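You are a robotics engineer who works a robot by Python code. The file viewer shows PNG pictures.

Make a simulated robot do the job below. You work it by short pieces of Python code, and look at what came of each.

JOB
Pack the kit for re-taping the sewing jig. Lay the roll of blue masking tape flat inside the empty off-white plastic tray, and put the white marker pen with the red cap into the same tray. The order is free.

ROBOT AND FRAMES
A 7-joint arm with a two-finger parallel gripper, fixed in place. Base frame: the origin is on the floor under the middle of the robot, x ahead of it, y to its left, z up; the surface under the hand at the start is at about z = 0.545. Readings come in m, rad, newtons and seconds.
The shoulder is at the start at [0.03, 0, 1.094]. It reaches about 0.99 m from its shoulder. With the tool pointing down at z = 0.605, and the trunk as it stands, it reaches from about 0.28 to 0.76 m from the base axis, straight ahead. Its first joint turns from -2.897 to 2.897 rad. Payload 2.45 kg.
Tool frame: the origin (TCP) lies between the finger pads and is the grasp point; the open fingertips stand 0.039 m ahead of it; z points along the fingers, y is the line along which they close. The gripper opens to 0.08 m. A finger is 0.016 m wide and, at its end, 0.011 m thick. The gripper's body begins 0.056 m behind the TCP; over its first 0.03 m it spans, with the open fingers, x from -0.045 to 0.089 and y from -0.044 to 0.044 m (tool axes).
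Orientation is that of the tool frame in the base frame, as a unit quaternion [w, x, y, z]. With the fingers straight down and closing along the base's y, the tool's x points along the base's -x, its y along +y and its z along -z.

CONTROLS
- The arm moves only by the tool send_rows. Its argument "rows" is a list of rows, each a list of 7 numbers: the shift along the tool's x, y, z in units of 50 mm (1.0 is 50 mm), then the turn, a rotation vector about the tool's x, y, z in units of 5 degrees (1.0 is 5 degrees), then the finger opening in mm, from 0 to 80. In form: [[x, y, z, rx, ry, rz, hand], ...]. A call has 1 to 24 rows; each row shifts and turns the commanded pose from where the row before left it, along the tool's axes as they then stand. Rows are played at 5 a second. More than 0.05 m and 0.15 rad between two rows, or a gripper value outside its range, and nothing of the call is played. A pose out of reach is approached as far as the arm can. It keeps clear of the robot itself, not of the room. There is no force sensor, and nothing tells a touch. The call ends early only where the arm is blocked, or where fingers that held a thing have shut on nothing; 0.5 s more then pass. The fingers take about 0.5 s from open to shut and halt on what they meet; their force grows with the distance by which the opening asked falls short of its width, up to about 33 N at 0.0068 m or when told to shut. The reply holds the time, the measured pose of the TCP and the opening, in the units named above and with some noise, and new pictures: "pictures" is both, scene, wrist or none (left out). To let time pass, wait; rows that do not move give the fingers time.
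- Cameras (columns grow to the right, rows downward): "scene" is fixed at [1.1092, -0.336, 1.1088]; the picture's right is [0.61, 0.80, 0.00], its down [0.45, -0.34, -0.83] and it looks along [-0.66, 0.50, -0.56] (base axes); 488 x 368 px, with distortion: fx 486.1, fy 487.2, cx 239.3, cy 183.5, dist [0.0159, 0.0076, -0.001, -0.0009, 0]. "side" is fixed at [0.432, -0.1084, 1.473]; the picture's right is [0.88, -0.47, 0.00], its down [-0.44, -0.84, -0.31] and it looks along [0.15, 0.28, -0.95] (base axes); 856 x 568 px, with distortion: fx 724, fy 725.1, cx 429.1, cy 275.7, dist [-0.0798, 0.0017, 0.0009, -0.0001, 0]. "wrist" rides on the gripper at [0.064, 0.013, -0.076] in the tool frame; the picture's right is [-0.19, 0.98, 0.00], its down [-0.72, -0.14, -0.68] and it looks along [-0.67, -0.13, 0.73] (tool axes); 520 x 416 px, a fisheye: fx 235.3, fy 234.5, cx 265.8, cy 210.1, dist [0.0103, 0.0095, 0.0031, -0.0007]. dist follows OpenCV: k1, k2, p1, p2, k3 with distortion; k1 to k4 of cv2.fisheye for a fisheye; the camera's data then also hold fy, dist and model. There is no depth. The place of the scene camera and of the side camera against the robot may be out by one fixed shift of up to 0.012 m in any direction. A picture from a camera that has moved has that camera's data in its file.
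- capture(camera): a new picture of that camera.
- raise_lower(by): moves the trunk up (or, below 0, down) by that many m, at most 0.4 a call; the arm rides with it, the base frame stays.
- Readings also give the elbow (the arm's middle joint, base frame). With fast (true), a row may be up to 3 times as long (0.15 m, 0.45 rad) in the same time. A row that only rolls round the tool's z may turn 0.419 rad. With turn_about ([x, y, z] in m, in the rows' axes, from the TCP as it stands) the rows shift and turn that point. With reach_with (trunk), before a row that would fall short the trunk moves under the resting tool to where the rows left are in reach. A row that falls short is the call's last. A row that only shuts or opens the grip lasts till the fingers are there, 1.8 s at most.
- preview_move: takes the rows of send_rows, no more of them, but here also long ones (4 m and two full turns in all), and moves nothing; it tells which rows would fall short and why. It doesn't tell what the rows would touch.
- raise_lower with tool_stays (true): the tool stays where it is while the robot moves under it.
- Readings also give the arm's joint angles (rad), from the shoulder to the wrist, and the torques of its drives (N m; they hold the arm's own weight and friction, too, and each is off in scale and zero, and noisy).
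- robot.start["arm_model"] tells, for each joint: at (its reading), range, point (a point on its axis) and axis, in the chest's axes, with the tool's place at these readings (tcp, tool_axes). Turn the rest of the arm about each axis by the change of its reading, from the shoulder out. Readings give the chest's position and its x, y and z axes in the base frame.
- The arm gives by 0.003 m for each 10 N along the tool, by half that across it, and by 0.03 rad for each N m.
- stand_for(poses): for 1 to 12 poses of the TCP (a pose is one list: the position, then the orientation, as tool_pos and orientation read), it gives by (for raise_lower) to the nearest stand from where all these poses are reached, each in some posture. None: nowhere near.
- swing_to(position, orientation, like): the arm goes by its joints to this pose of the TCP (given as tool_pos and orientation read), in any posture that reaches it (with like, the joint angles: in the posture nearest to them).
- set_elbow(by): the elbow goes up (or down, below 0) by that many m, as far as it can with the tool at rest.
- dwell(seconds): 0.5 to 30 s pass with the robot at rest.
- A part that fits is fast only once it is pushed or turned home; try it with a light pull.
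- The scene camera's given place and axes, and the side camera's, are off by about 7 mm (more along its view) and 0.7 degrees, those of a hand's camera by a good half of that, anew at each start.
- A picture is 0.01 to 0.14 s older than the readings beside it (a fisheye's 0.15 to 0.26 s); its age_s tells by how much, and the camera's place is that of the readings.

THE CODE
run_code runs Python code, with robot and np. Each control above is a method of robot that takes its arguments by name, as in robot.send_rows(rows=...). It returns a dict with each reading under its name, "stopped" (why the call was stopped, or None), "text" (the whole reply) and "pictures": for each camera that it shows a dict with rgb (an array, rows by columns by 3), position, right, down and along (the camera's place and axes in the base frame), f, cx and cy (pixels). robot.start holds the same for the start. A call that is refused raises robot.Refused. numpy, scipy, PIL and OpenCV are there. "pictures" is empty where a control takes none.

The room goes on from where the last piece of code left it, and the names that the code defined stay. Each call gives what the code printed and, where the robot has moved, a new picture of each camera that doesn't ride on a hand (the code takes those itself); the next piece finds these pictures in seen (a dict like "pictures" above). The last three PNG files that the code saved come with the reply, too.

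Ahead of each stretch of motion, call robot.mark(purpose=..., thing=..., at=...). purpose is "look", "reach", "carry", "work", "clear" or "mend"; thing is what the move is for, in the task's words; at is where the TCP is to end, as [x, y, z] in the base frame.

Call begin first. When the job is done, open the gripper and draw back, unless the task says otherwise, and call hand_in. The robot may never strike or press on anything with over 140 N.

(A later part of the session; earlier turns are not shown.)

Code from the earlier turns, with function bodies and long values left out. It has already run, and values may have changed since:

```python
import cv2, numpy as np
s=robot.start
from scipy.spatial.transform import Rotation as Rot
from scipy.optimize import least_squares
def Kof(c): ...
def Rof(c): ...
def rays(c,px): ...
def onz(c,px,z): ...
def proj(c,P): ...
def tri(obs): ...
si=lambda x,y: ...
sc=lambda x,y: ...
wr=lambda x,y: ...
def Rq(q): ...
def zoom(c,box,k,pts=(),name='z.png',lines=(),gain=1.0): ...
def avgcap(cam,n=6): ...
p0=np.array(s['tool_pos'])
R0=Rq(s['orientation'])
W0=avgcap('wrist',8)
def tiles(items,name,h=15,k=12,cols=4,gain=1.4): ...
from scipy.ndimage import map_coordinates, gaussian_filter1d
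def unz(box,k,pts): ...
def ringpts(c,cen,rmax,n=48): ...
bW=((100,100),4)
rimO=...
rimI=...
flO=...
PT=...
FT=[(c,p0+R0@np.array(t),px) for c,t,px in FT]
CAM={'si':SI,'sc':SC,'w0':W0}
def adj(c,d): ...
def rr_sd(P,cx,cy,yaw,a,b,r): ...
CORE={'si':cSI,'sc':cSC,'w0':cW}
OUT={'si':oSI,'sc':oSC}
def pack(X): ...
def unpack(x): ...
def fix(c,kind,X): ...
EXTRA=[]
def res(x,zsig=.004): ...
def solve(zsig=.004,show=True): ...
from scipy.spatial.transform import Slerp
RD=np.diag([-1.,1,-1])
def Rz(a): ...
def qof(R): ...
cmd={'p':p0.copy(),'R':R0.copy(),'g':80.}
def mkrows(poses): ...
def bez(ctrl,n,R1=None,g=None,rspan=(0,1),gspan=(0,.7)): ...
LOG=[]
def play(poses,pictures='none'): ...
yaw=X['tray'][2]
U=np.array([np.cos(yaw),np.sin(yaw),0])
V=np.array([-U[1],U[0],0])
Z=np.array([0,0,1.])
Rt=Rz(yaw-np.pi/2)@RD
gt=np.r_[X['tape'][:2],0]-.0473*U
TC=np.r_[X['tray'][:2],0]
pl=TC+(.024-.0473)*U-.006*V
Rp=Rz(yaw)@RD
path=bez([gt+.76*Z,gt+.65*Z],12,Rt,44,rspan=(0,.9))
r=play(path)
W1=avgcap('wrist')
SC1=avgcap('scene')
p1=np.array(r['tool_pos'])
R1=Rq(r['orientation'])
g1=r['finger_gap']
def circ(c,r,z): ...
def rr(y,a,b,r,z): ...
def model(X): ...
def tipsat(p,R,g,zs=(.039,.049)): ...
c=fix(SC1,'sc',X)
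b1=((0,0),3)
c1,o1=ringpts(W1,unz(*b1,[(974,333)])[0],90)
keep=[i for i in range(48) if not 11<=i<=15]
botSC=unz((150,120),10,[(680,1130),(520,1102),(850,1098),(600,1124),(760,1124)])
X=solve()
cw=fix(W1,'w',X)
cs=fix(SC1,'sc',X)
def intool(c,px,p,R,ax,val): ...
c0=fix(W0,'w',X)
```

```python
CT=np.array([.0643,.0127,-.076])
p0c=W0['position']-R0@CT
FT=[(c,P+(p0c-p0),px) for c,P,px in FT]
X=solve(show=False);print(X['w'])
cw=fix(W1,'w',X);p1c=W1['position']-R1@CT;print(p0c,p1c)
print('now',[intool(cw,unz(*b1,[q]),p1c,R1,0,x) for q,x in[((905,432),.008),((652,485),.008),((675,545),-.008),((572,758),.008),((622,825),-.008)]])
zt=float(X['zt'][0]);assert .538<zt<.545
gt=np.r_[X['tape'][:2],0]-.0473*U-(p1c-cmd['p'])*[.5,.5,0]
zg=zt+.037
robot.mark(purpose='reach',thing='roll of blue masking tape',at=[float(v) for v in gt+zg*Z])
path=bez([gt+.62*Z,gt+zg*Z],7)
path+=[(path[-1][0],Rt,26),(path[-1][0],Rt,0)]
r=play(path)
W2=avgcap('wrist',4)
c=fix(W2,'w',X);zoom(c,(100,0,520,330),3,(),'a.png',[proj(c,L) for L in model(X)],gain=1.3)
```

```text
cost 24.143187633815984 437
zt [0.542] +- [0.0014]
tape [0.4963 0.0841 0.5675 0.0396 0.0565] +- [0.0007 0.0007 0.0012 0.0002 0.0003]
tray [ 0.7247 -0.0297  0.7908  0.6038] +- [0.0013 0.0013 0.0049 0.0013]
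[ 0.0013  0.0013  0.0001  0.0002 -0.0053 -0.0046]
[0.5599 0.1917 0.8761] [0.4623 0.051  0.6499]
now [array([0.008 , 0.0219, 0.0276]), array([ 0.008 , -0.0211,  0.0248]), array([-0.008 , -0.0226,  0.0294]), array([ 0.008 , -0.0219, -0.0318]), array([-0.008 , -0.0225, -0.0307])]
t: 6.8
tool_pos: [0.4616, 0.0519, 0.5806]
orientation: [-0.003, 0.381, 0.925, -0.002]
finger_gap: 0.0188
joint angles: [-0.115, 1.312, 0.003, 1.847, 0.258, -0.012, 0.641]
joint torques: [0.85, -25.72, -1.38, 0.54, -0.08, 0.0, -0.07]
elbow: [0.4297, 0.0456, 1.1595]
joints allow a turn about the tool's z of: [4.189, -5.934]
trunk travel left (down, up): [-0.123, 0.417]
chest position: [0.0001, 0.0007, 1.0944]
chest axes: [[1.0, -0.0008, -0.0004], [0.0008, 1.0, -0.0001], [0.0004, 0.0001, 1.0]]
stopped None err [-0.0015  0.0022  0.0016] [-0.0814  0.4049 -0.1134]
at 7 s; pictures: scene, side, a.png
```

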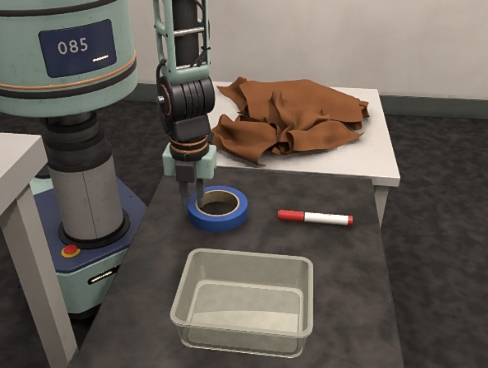

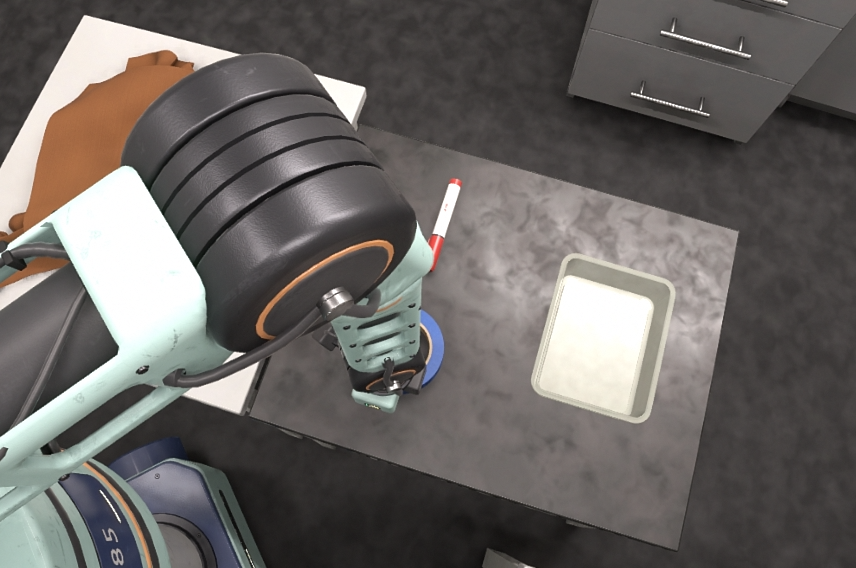

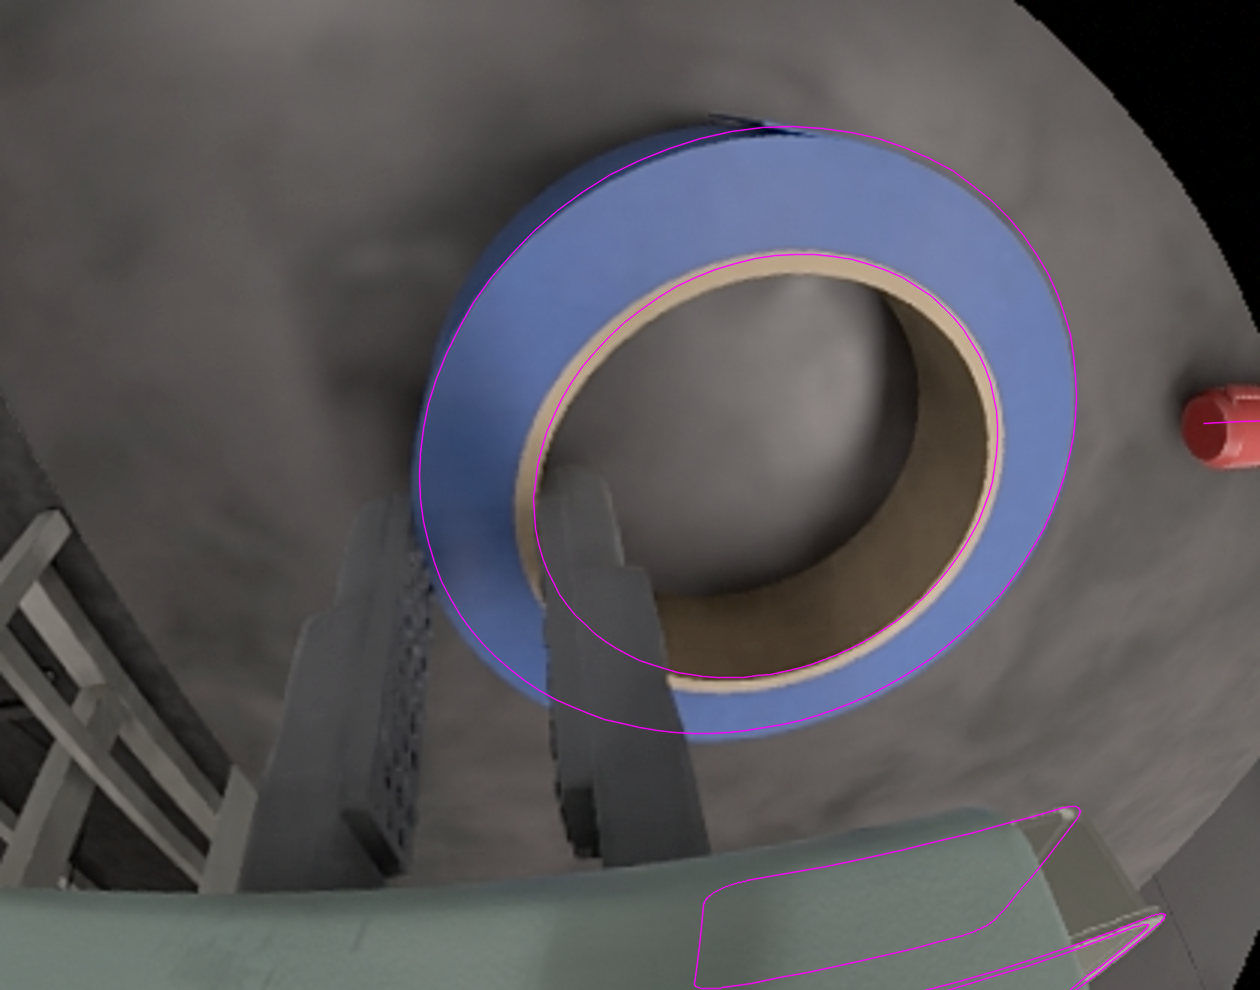

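```python
R2=Rq(r['orientation']);p2=W2['position']-R2@CT
TC=np.r_[X['tray'][:2],0]
hov=TC+(.019-.0473)*U-.001*V+.657*Z
path=bez([gt+.715*Z,hov+.075*Z],16)
for p,_,_ in path: print(round((p-TC)@V-.0566-.0753,3),round(p[2]-.037-X['tray'][3],3),end=' | ')
robot.mark(purpose='carry',thing='roll of blue masking tape',at=[float(v) for v in TC+(.023-.0473)*U-.006*V+.581*Z])
r=play(path)
W3=avgcap('wrist');SC3=avgcap('scene');SI3=avgcap('side');R3=Rq(r['orientation']);p3=W3['position']-R3@CT
c=fix(W3,'w',X);zoom(c,(100,0,520,330),4,(),'a.png',[proj(c,L) for L in model(X)[2:5]],gain=1.0)
```

```text
0.11 -0.058 | 0.109 -0.047 | 0.107 -0.031 | 0.1 -0.011 | 0.087 0.01 | 0.069 0.03 | 0.045 0.047 | 0.019 0.06 | -0.008 0.07 | -0.036 0.077 | -0.061 0.083 | -0.085 0.086 | -0.104 0.089 | -0.12 0.09 | -0.129 0.091 | -0.133 0.091 | t: 10.3
tool_pos: [0.7007, -0.0497, 0.7342]
orientation: [0.001, 0.382, 0.924, 0.001]
finger_gap: 0.0188
joint angles: [0.002, 1.23, -0.133, 1.196, 0.19, 0.724, 0.593]
joint torques: [2.01, -31.71, -2.63, -6.1, -0.14, -0.01, -0.13]
elbow: [0.428, -0.0044, 1.19]
joints allow a turn about the tool's z of: [2.793, -4.189]
trunk travel left (down, up): [-0.123, 0.417]
chest position: [-0.0, 0.0006, 1.0944]
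chest axes: [[1.0, 0.0002, -0.0004], [-0.0002, 1.0, 0.0], [0.0004, 0.0, 1.0]]
stopped None err [-0.0049  0.0008  0.0022] [ 0.0625 -0.1496 -0.263 ]
at 10 s; pictures: scene, side, a.png
```

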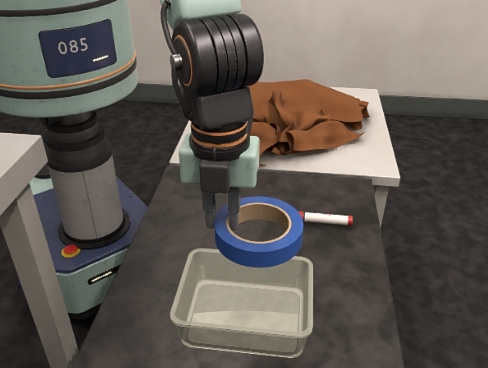

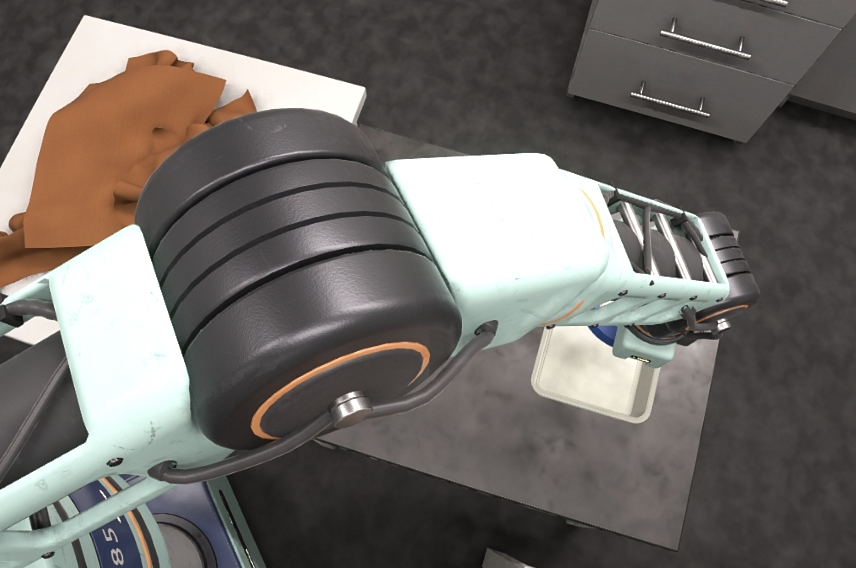

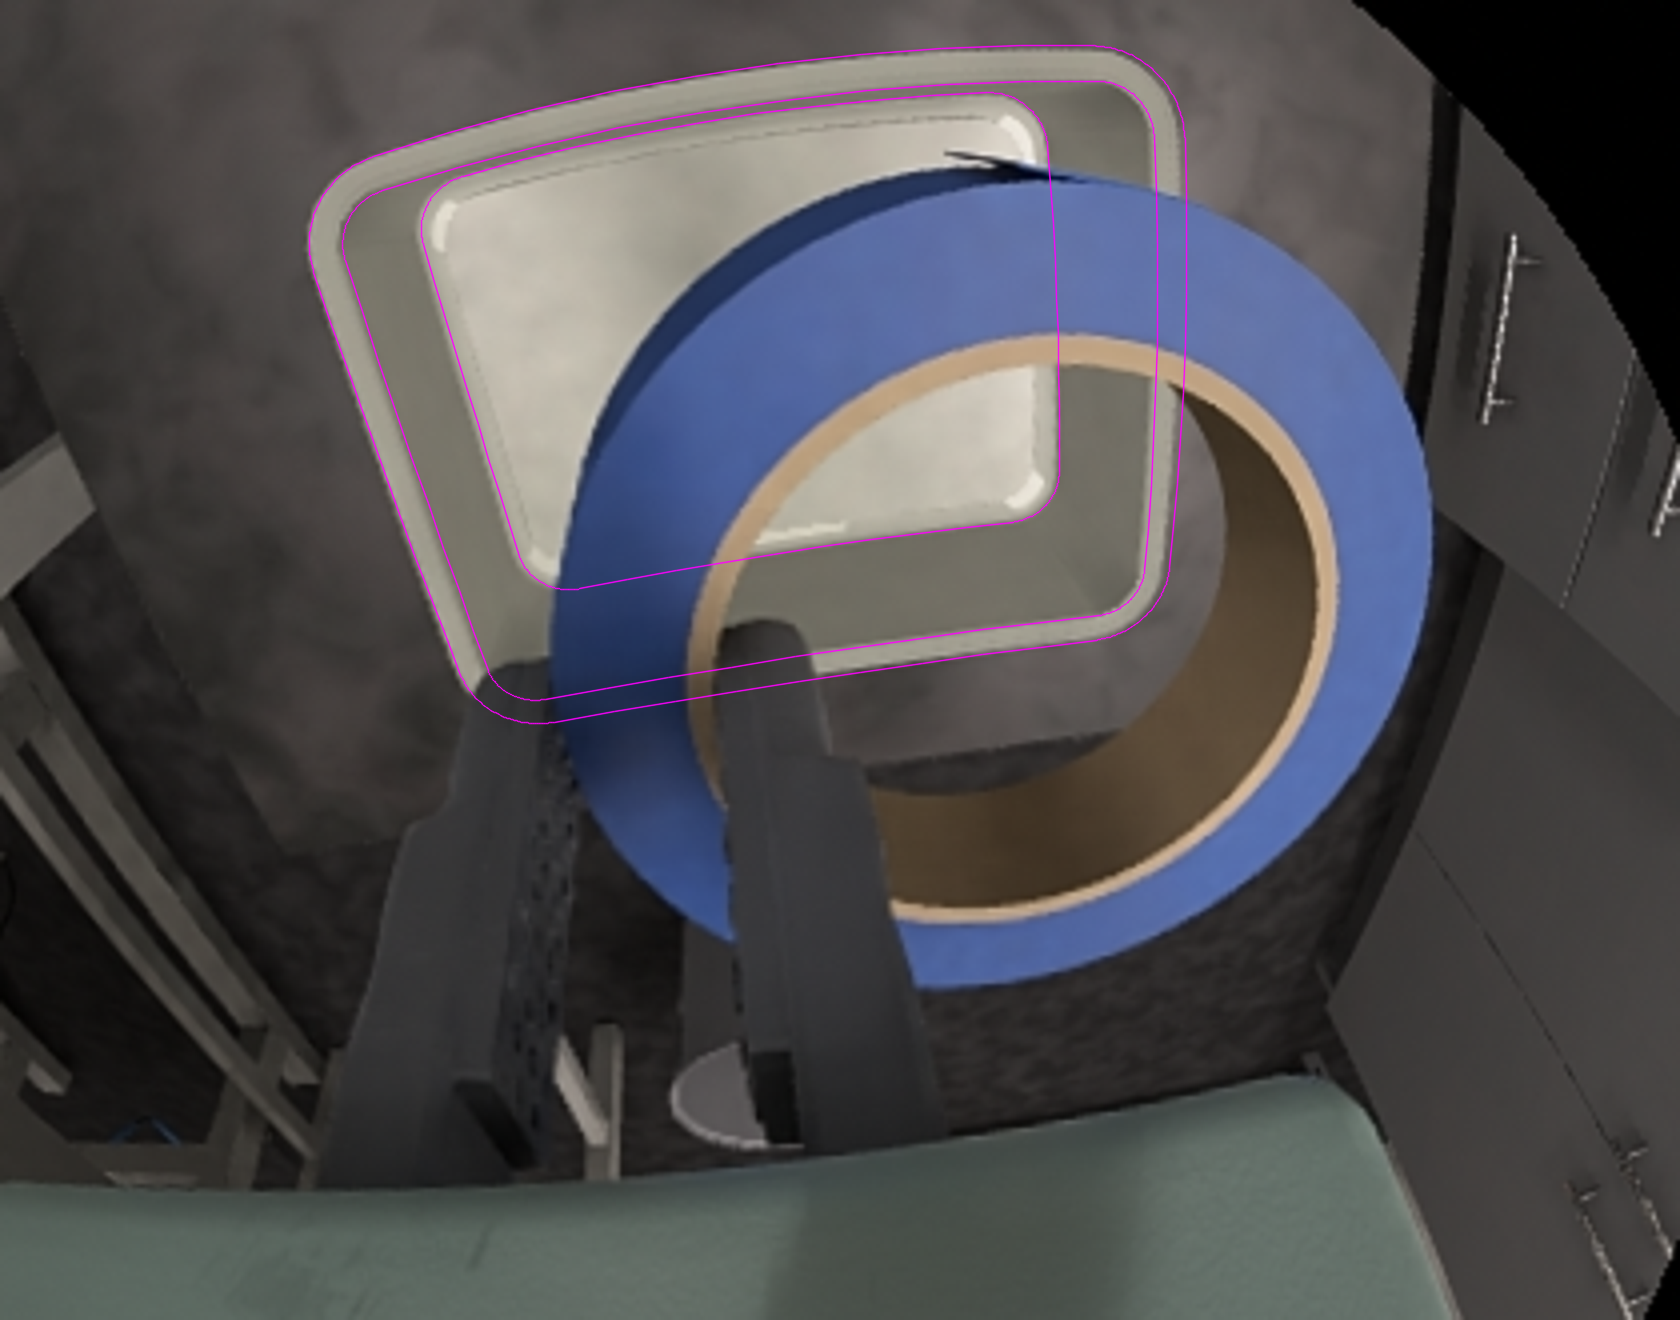

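```python
for Wk,rk in((W0,s),(W1,LOG[0]),(W2,LOG[1]),(W3,LOG[2])):
    Rk=Rq(rk['orientation']);print(Rk.T@(Wk['position']-rk['tool_pos']),np.degrees(Rot.from_matrix(Rof(Wk)@Rk).as_rotvec()))
RC=Rot.from_matrix([Rof(Wk)@Rq(rk['orientation']) for Wk,rk in((W0,s),(W1,LOG[0]),(W2,LOG[1]),(W3,LOG[2]))]).mean().as_matrix()
def toolof(Wk): R=Rof(Wk).T@RC; return Wk['position']-R@CT,R
for Wk,pc in((W1,np.array([.4625,.0496,.65])),(W2,gt+zg*Z),(W3,cmd['p'])):
    p,R=toolof(Wk);print(p,p-pc,np.degrees(Rot.from_matrix(R@Rt.T).as_rotvec()))
b3=((100,0),4)
CAM['w3']=W3
rimO['w3']=unz(*b3,[(450,134),(700,76),(950,50),(1080,48),(1181,170),(1176,480),(1000,648),(860,668),(345,370),(410,545),(455,665)])
rimI['w3']=unz(*b3,[(450,167),(700,110),(950,84),(1080,82),(1152,170),(1151,450),(1000,625),(860,646),(372,350),(432,520),(475,640)])
flO['w3']=unz(*b3,[(520,162),(700,120),(930,97),(1057,430),(900,536),(455,360),(500,505)])
X=solve(show=False);print(X['w'],X['rO'],X['rI'],X['fO'],X['fI'])
def fitheld(Wk,cen):
    c=fix(Wk,'w',X);p,R=toolof(Wk);im=Wk['rgb'].astype(float);o=[];ci=[]
    for a in np.radians(np.r_[np.arange(-175,100,6)]):
        rr_=np.arange(40,135,.1);x=cen[0]+rr_*np.cos(a);y=cen[1]+rr_*np.sin(a)
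        bl=map_coordinates(im[...,2]-im[...,0],[y,x],order=1);j=np.argmax(bl)
        i=j-np.argmax(bl[:j][::-1]<(bl[j]+bl[:j].min())/2);ci.append((x[i],y[i]))
        if a>np.radians(-70): k=j+np.argmax(bl[j:]<bl[j]*.45);o.append((x[k],y[k]))
    def f(q):
        n=np.array([q[3],q[4],1]);out=[]
        for pts,rad in((o,X['tape'][4]),(ci,q[5])):
            d=rays(c,pts);t=((q[:3]-c['position'])@n)/(d@n);out.append(np.linalg.norm(c['position']+d*t[:,None]-q[:3],axis=1)-rad)
        return np.concatenate(out)/.0003
    so=least_squares(f,[*(p+.047*U-.012*Z),0,0,.041],x_scale=.01,loss='soft_l1');q=so.x
    print('held: u,v,z',(q[:3]-p)@U,(q[:3]-p)@V,q[2]-p[2],'tilt',np.degrees(q[3:5]),'core',q[5],'rms',so.fun.std()*.3,'top z',q[2]);return q
fitheld(W2,(100+757/3,470/3));q=fitheld(W3,(100+757/3,470/3))
TC=np.r_[X['tray'][:2],0];yaw=X['tray'][2];U=np.array([np.cos(yaw),np.sin(yaw),0]);V=np.array([-U[1],U[0],0])
print('tape in tray',(q[:3]-TC)@U,(q[:3]-TC)@V)
c=fix(SC3,'sc',X);zoom(c,(160,170,330,368),7,(),'b.png',[proj(c,L) for L in model(X)[2:5]+[circ(q,X['tape'][4],q[2]),circ(q,X['tape'][4],q[2]-.025)]],gain=1.2)
```

```text
[ 0.0646  0.0126 -0.0778] [ 30.781   37.6806 -95.9563]
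[ 0.0653  0.0124 -0.0758] [ 31.1067  37.5901 -95.778 ]
[ 0.063   0.0125 -0.0757] [ 30.9964  37.7107 -96.022 ]
[ 0.0632  0.0118 -0.0765] [ 30.9333  37.7048 -95.7614]
[0.4626 0.0511 0.6499] [ 0.0001  0.0015 -0.0001] [ 0.1105  0.104  -0.2313]
[0.4623 0.0508 0.5804] [-0.0008  0.0011  0.0013] [-0.0746  0.3362 -0.2504]
[ 0.7009 -0.0511  0.7348] [-0.0047 -0.0006  0.0028] [ 0.0026 -0.1047 -0.1711]
cost 25.941758960999792 466
zt [0.5423] +- [0.0012]
tape [0.4959 0.0842 0.5678 0.0396 0.0565] +- [0.0006 0.0006 0.001  0.0001 0.0003]
tray [ 0.724  -0.0297  0.7895  0.6039] +- [0.0007 0.0007 0.0034 0.0011]
[ 0.0011  0.0013 -0.0003  0.     -0.0054 -0.0057] [0.0952 0.075  0.0198] [0.0877 0.0674 0.0124] [0.0848 0.0653 0.0156] [0.0791 0.0593]
held: u,v,z 0.04604644298483651 -0.001436844001634781 -0.011321763930164375 tilt [-0.0092 -0.1214] core 0.04148349383557502 rms 0.06455796948344548 top z 0.5690350772223458
held: u,v,z 0.046093343175572246 -0.0013454864040885273 -0.010955041547078492 tilt [-0.5499 -0.249 ] core 0.041401719992735654 rms 0.06129610713030918 top z 0.7238097840032592
tape in tray 0.014599386047207948 0.00012136446139065223
at 10 s; pictures: b.png
```

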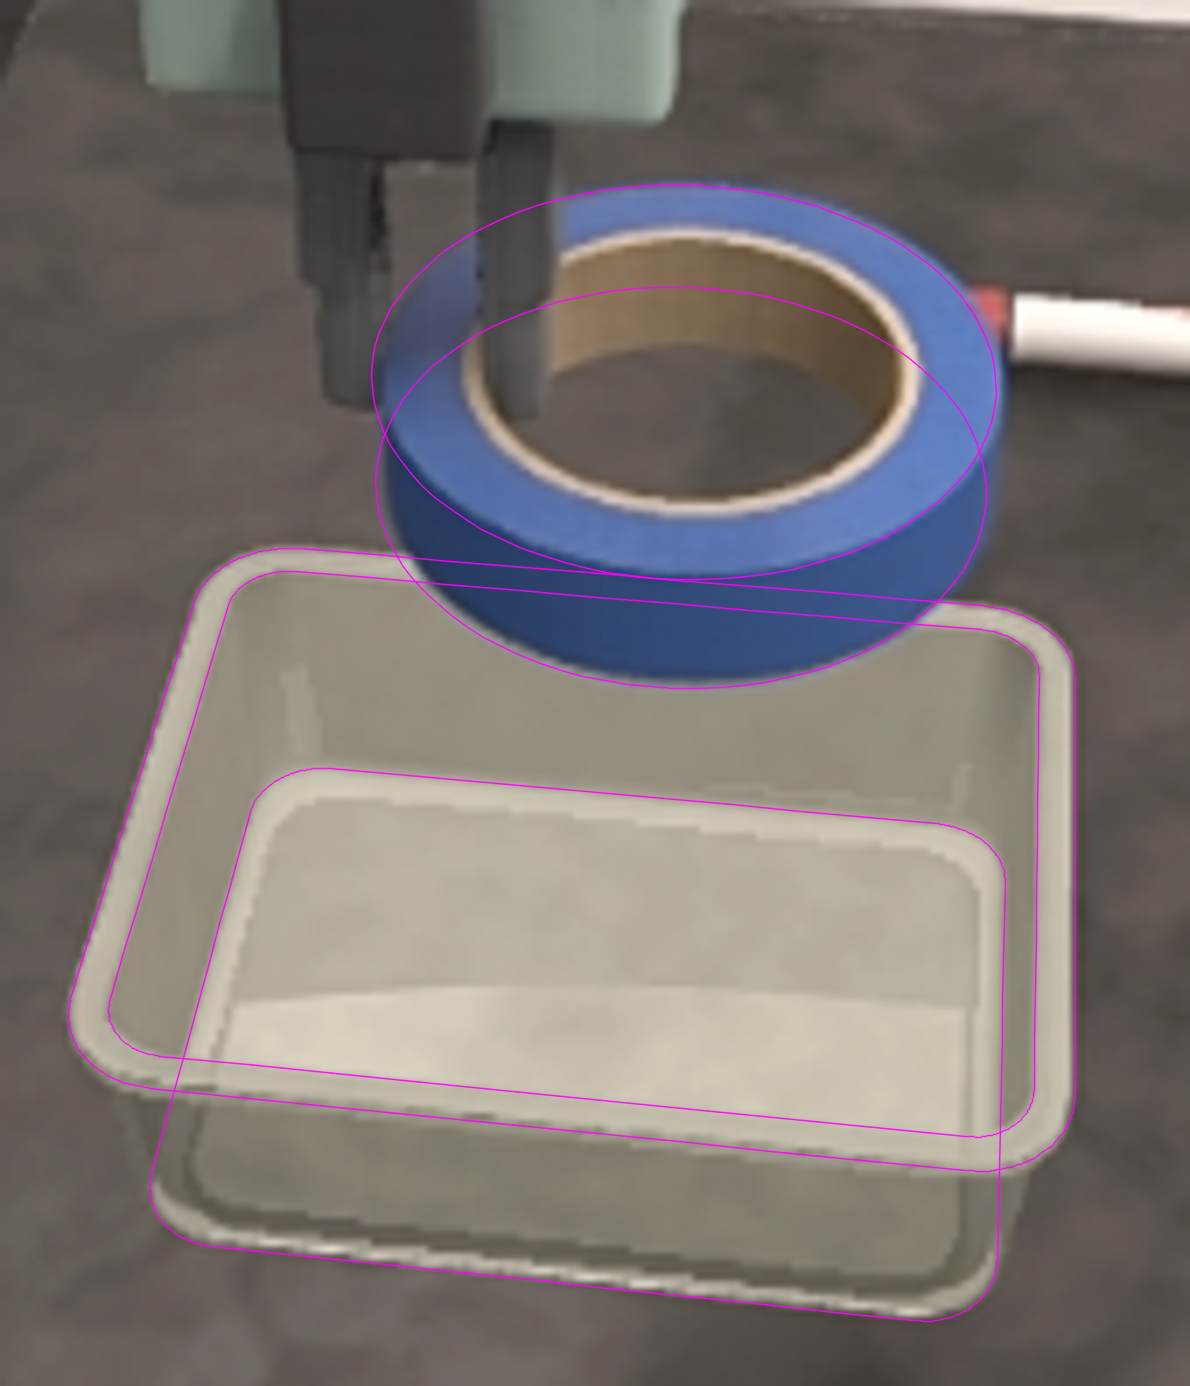

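```python
tgt=cmd['p']+.005*U-.003*V;tgt[2]=.588
path=bez([np.r_[cmd['p'][:2],.62],tgt],10)
r=play(path)
W4=avgcap('wrist',4);SC4=avgcap('scene',4);p,R=toolof(W4);print(p,p-cmd['p'],np.degrees(Rot.from_matrix(R@Rt.T).as_rotvec()))
q=fitheld(W4,(100+757/3,470/3));print('tape in tray',(q[:3]-TC)@U,(q[:3]-TC)@V)
c=fix(W4,'w',X);zoom(c,(40,0,520,330),3,(),'a.png',[proj(c,L) for L in model(X)[2:5]],gain=1.0)
c=fix(SC4,'sc',X);zoom(c,(160,200,330,368),7,(),'b.png',[proj(c,L) for L in model(X)[2:3]],gain=1.2)
```

```text
t: 12.8
tool_pos: [0.708, -0.0484, 0.5888]
orientation: [0.001, 0.382, 0.924, 0.0]
finger_gap: 0.0188
joint angles: [0.016, 1.583, -0.129, 0.848, 0.197, 0.719, 0.62]
joint torques: [1.86, -32.5, -1.92, -6.66, -0.14, -0.17, -0.04]
elbow: [0.4333, -0.0101, 1.0511]
joints allow a turn about the tool's z of: [2.618, -4.014]
trunk travel left (down, up): [-0.123, 0.417]
chest position: [-0.0, 0.0006, 1.0944]
chest axes: [[1.0, 0.0002, -0.0004], [-0.0002, 1.0, 0.0], [0.0004, 0.0, 1.0]]
stopped None err [-0.0032  0.0007  0.0008] [-0.0435 -0.106  -0.263 ]
[ 0.7085 -0.0491  0.5901] [-0.0027 -0.      0.0021] [-0.0446 -0.0811 -0.1973]
held: u,v,z 0.04616411959252678 -0.0015320495119913367 -0.01125109782649858 tilt [-0.2965 -0.2873] core 0.041614227731654775 rms 0.06125682750599845 top z 0.5788432549036057
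tape in tray 0.021485271682589742 -0.004154074325654658
at 13 s; pictures: scene, side, a.png, b.png
```

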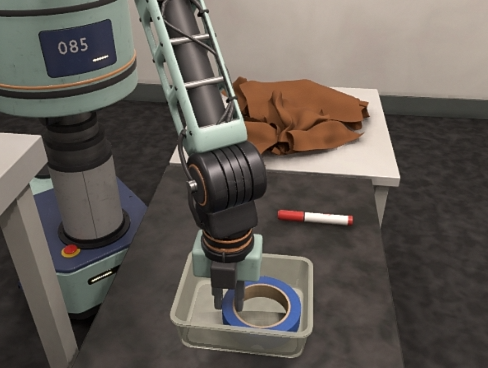

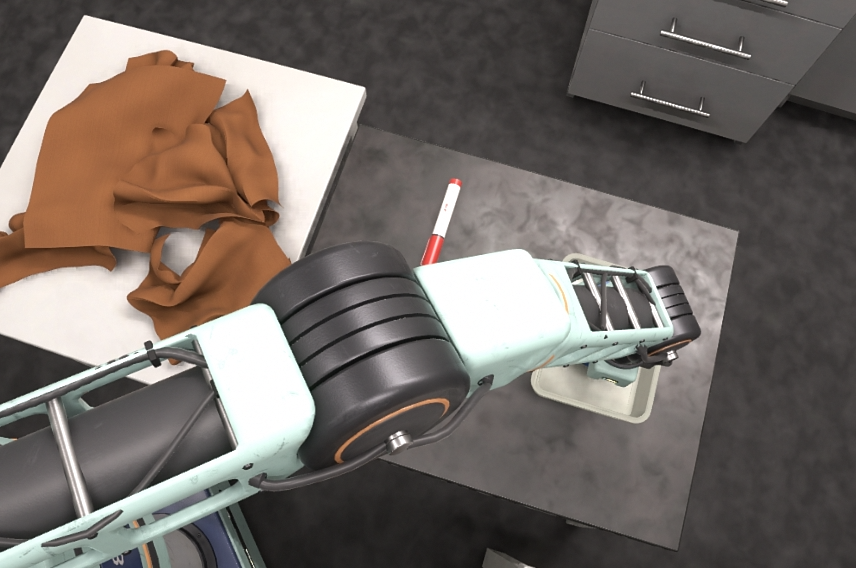

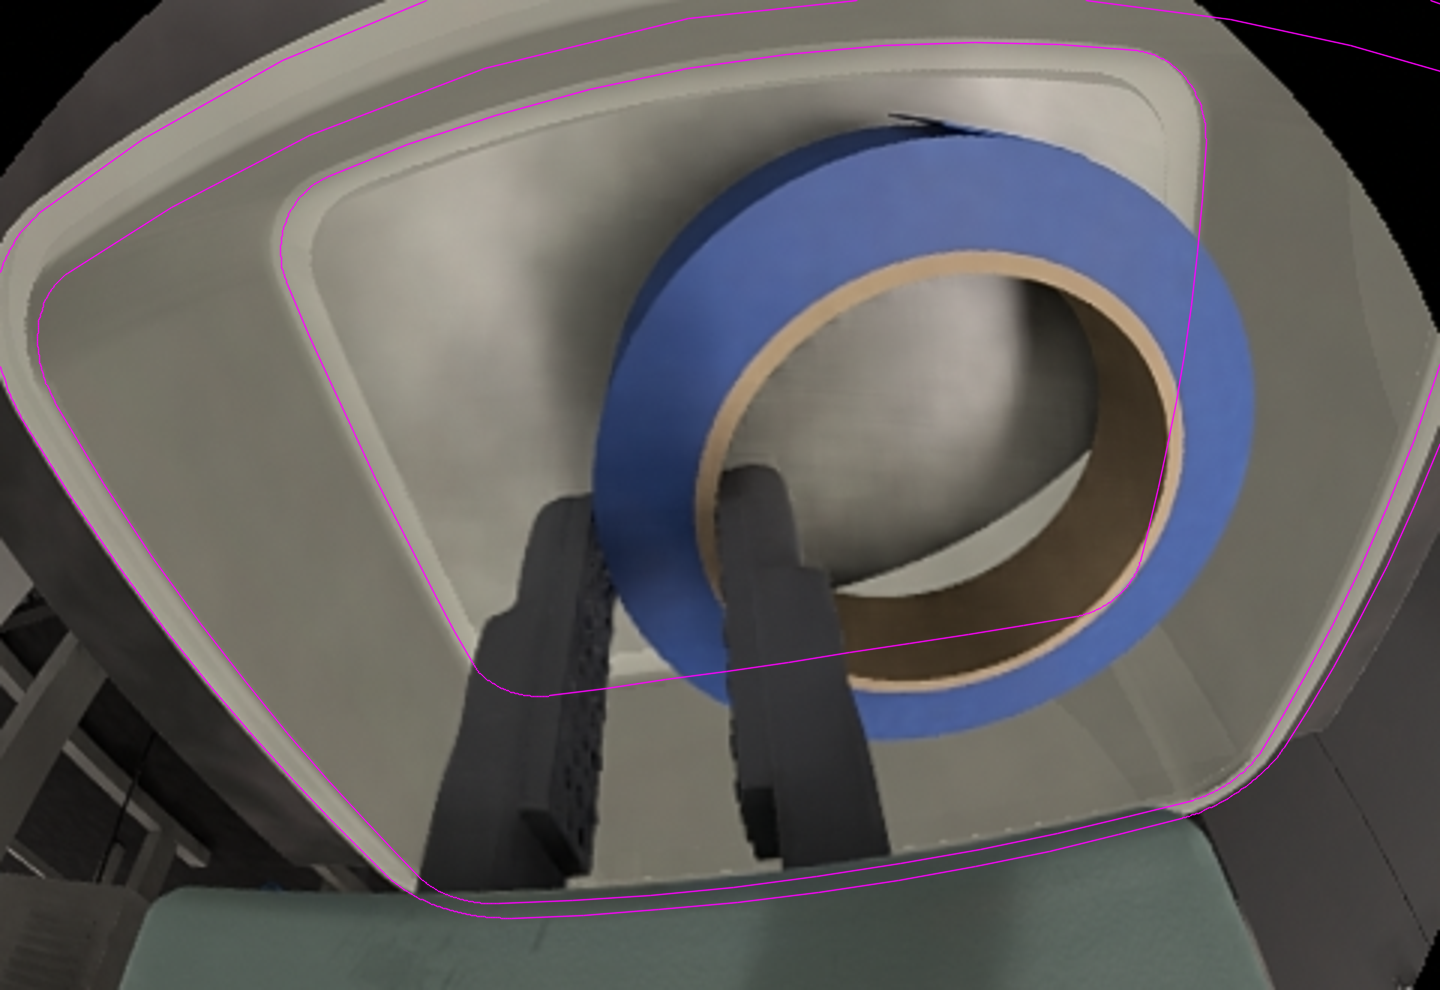

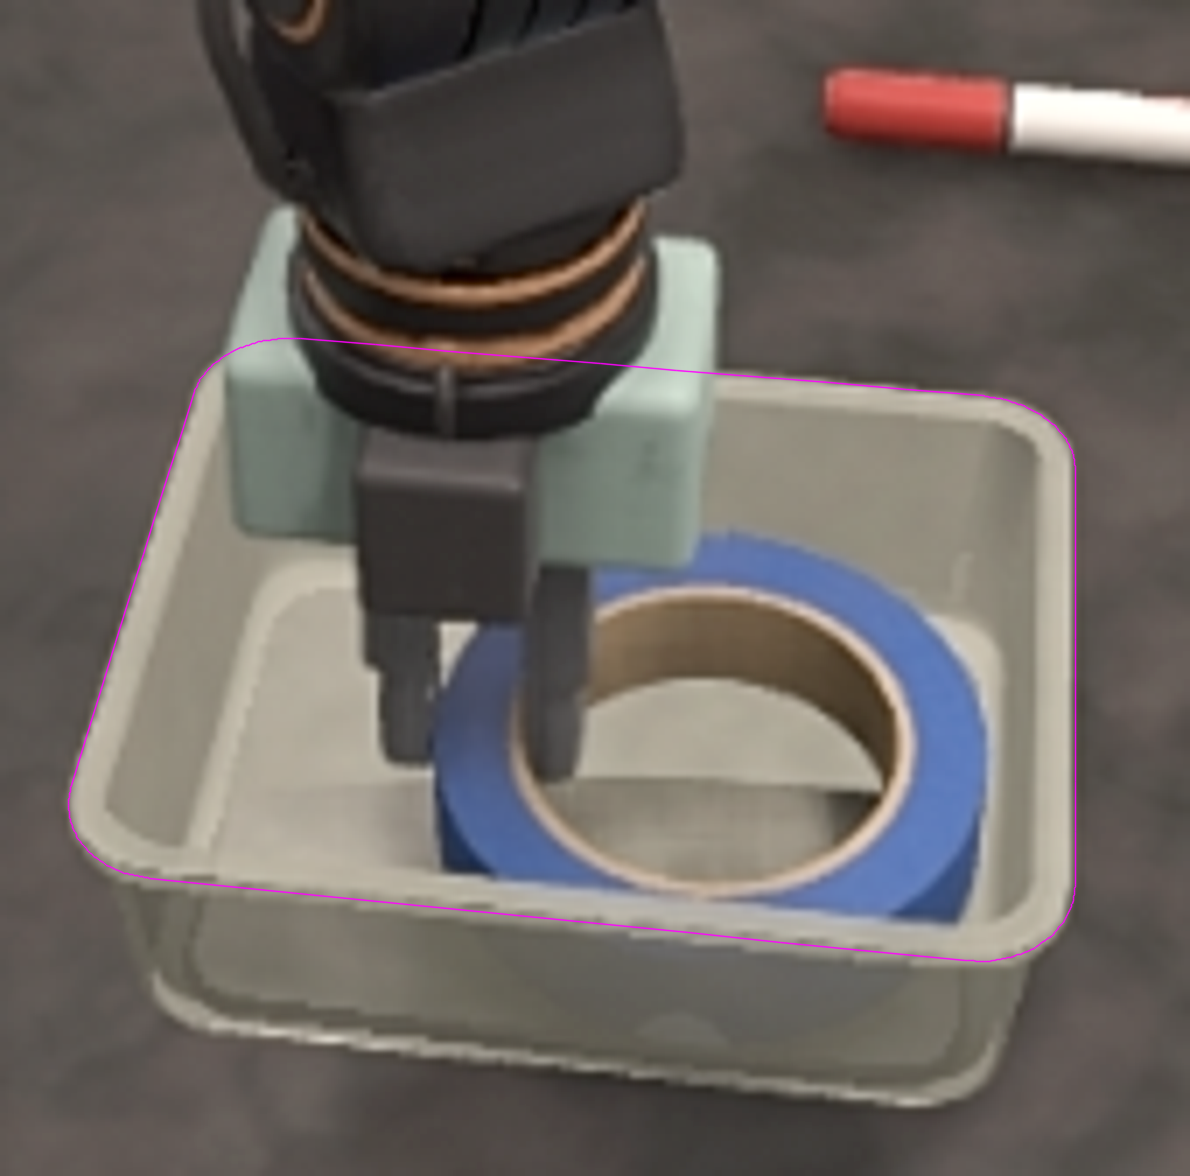

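```python
tgt=cmd['p']-.0012*V+.0008*U-.0085*Z
path=bez([tgt],3)
path+=[(tgt,Rt,0)]
r=play(path)
robot.mark(purpose='clear',thing='roll of blue masking tape',at=[float(v) for v in tgt+.07*Z])
r=play([(tgt,Rt,40)])
W5=avgcap('wrist',4);SC5=avgcap('scene',4);p,R=toolof(W5);print(p,p-cmd['p'])
c=fix(W5,'w',X);zoom(c,(40,0,520,330),3,(),'a.png',[proj(c,L) for L in model(X)[2:5]],gain=1.0)
assert r['finger_gap']>.034
pa=X['tail']-X['capend'];pa[2]=0;PL=np.linalg.norm(pa);pa/=PL
Rp=Rz(np.arctan2(pa[1],pa[0]))@RD
gp=X['capend']*[1,1,0]+.026*pa
hov=gp+.635*Z
path=bez([tgt+.09*Z,tgt+.135*Z,gp+.72*Z,hov],21,Rp,40,rspan=(.25,1))
for p,_,_ in path: print(round((p-TC)@V,3),round(p[2]-.031-X['tray'][3],3),end=' | ')
print(np.abs(np.array(mkrows(path))).max(0))
print(robot.preview_move(rows=mkrows(path))['text'])
```

```text
t: 13.6
tool_pos: [0.7093, -0.0495, 0.5831]
orientation: [-0.001, 0.381, 0.924, 0.001]
finger_gap: 0.0188
joint angles: [0.021, 1.606, -0.127, 0.817, 0.197, 0.73, 0.62]
joint torques: [2.09, -29.91, -2.49, -5.62, -0.25, -0.19, -0.11]
elbow: [0.4328, -0.0129, 1.0406]
joints allow a turn about the tool's z of: [2.618, -4.014]
trunk travel left (down, up): [-0.123, 0.417]
chest position: [-0.0003, 0.0007, 1.0945]
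chest axes: [[1.0, 0.0002, -0.0001], [-0.0002, 1.0, -0.0001], [0.0001, 0.0001, 1.0]]
stopped None err [-0.0033 -0.0001  0.0036] [ 0.1496  0.0625 -0.157 ]
t: 14.5
tool_pos: [0.7099, -0.0504, 0.5811]
orientation: [-0.001, 0.381, 0.925, 0.001]
finger_gap: 0.0395
joint angles: [0.021, 1.611, -0.127, 0.812, 0.197, 0.73, 0.618]
joint torques: [0.94, -32.76, -1.88, -5.87, -0.15, -0.12, 0.0]
elbow: [0.4329, -0.0147, 1.0387]
joints allow a turn about the tool's z of: [2.618, -4.014]
trunk travel left (down, up): [-0.123, 0.417]
chest position: [-0.0001, 0.0007, 1.0944]
chest axes: [[1.0, -0.0009, -0.0004], [0.0009, 1.0, 0.0], [0.0004, 0.0, 1.0]]
stopped None err [-0.0027 -0.001   0.0016] [ 0.1495  0.0624 -0.1134]
[ 0.7086 -0.0513  0.5819] [-0.0041 -0.0019  0.0024]
-0.006 -0.053 | -0.006 -0.046 | -0.006 -0.035 | -0.005 -0.021 | -0.002 -0.004 | 0.005 0.014 | 0.018 0.031 | 0.037 0.044 | 0.059 0.053 | 0.082 0.058 | 0.107 0.061 | 0.131 0.061 | 0.154 0.058 | 0.176 0.054 | 0.196 0.048 | 0.213 0.04 | 0.227 0.03 | 0.236 0.019 | 0.24 0.009 | 0.241 0.002 | 0.241 0.0 | [ 0.4258  0.4123  0.3696  0.      0.      1.7064 40.    ]
every row is in reach
at 15 s; pictures: scene, side, a.png
```

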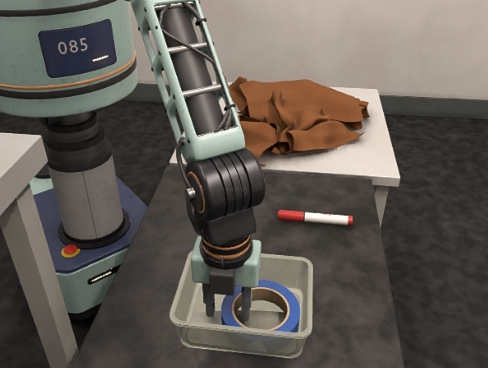

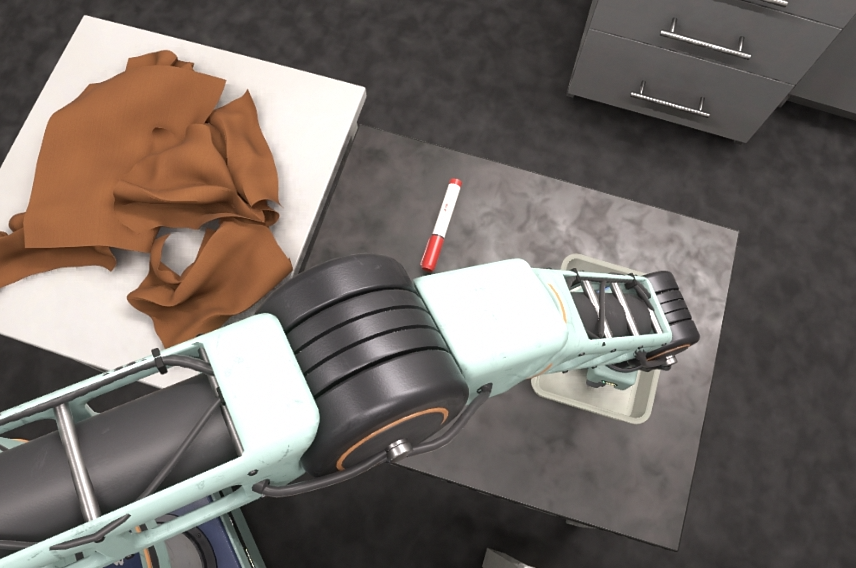

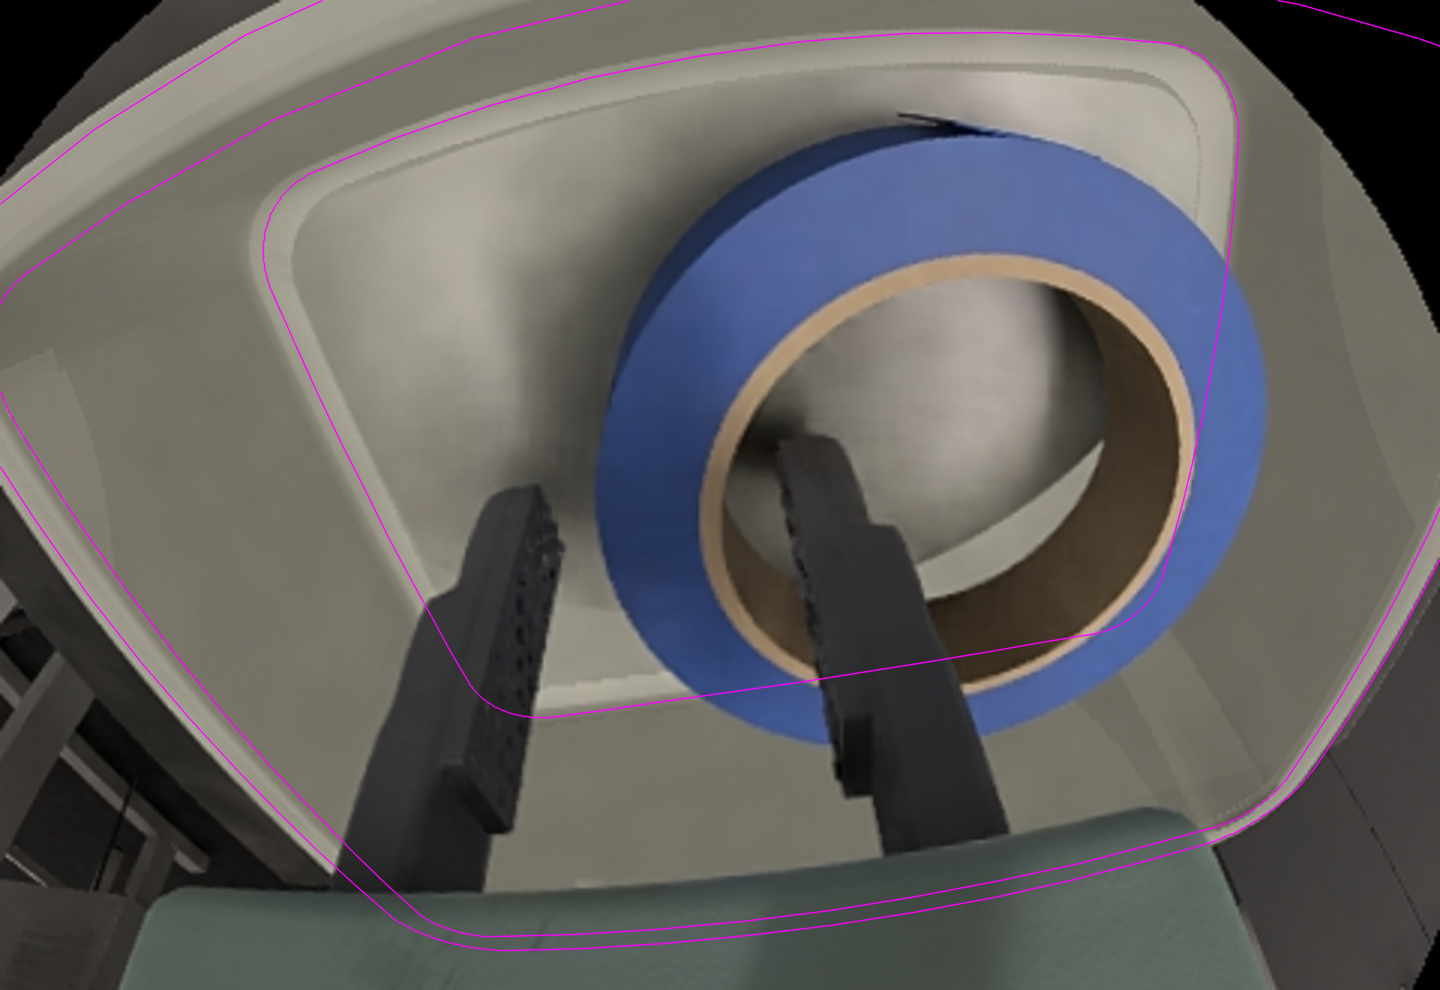

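```python
qT=fitheld(W5,(100+765/3,473/3));print('tape in tray',(qT[:3]-TC)@U,(qT[:3]-TC)@V)
hov=gp+.618*Z
path=bez([tgt+.09*Z,tgt+.135*Z,gp+.72*Z,hov],21,Rp,32,rspan=(.2,1),gspan=(.4,.5))
robot.mark(purpose='reach',thing='white marker pen with the red cap',at=[float(v) for v in gp+.572*Z])
r=play(path)
W6=avgcap('wrist');SC6=avgcap('scene');SI6=avgcap('side');p6,R6=toolof(W6);print(p6,p6-cmd['p'])
c=fix(W6,'w',X);zoom(c,(100,30,440,310),4,proj(c,tipsat(p6,R6,r['finger_gap'],(.028,-.031))),'a.png',[proj(c,L) for L in model(X)[2:]],gain=1.2)
c=fix(SI6,'si',X);zoom(c,(515,240,695,435),6,(),'b.png',[proj(c,L) for L in model(X)[2:3]+[circ(qT,X['tape'][4],qT[2])]],gain=.8)
c=fix(SC6,'sc',X);zoom(c,(250,130,370,240),10,proj(c,tipsat(p6,R6,r['finger_gap'],(.028,))),'c.png',[proj(c,L) for L in model(X)[5:]],gain=1.5)
```

```text
held: u,v,z 0.04730680030360286 -0.0013355266659434845 -0.009147593806377863 tilt [-0.6114 -0.0533] core 0.04150670295681667 rms 9.108767655476587 top z 0.5727982997507818
tape in tray 0.02110050394529155 -0.005525283181881655
t: 19.1
tool_pos: [0.5946, 0.1833, 0.6201]
orientation: [-0.002, -0.382, 0.924, 0.0]
finger_gap: 0.0317
joint angles: [-0.229, 1.342, 0.127, 1.382, -0.302, 0.44, -0.251]
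joint torques: [1.01, -29.46, -0.04, -4.21, -0.12, 0.09, 0.02]
elbow: [0.4223, 0.0975, 1.1487]
joints allow a turn about the tool's z of: [4.189, -3.316]
trunk travel left (down, up): [-0.123, 0.417]
chest position: [-0.0, 0.0007, 1.0944]
chest axes: [[1.0, 0.0002, -0.0003], [-0.0002, 1.0, -0.0001], [0.0003, 0.0001, 1.0]]
stopped None err [-0.001   0.0006  0.0021] [-0.0882  0.2116 -0.3314]
[0.594  0.1837 0.6216] [-0.0016  0.001   0.0036]
at 19 s; pictures: scene, side, a.png, b.png, c.png
```

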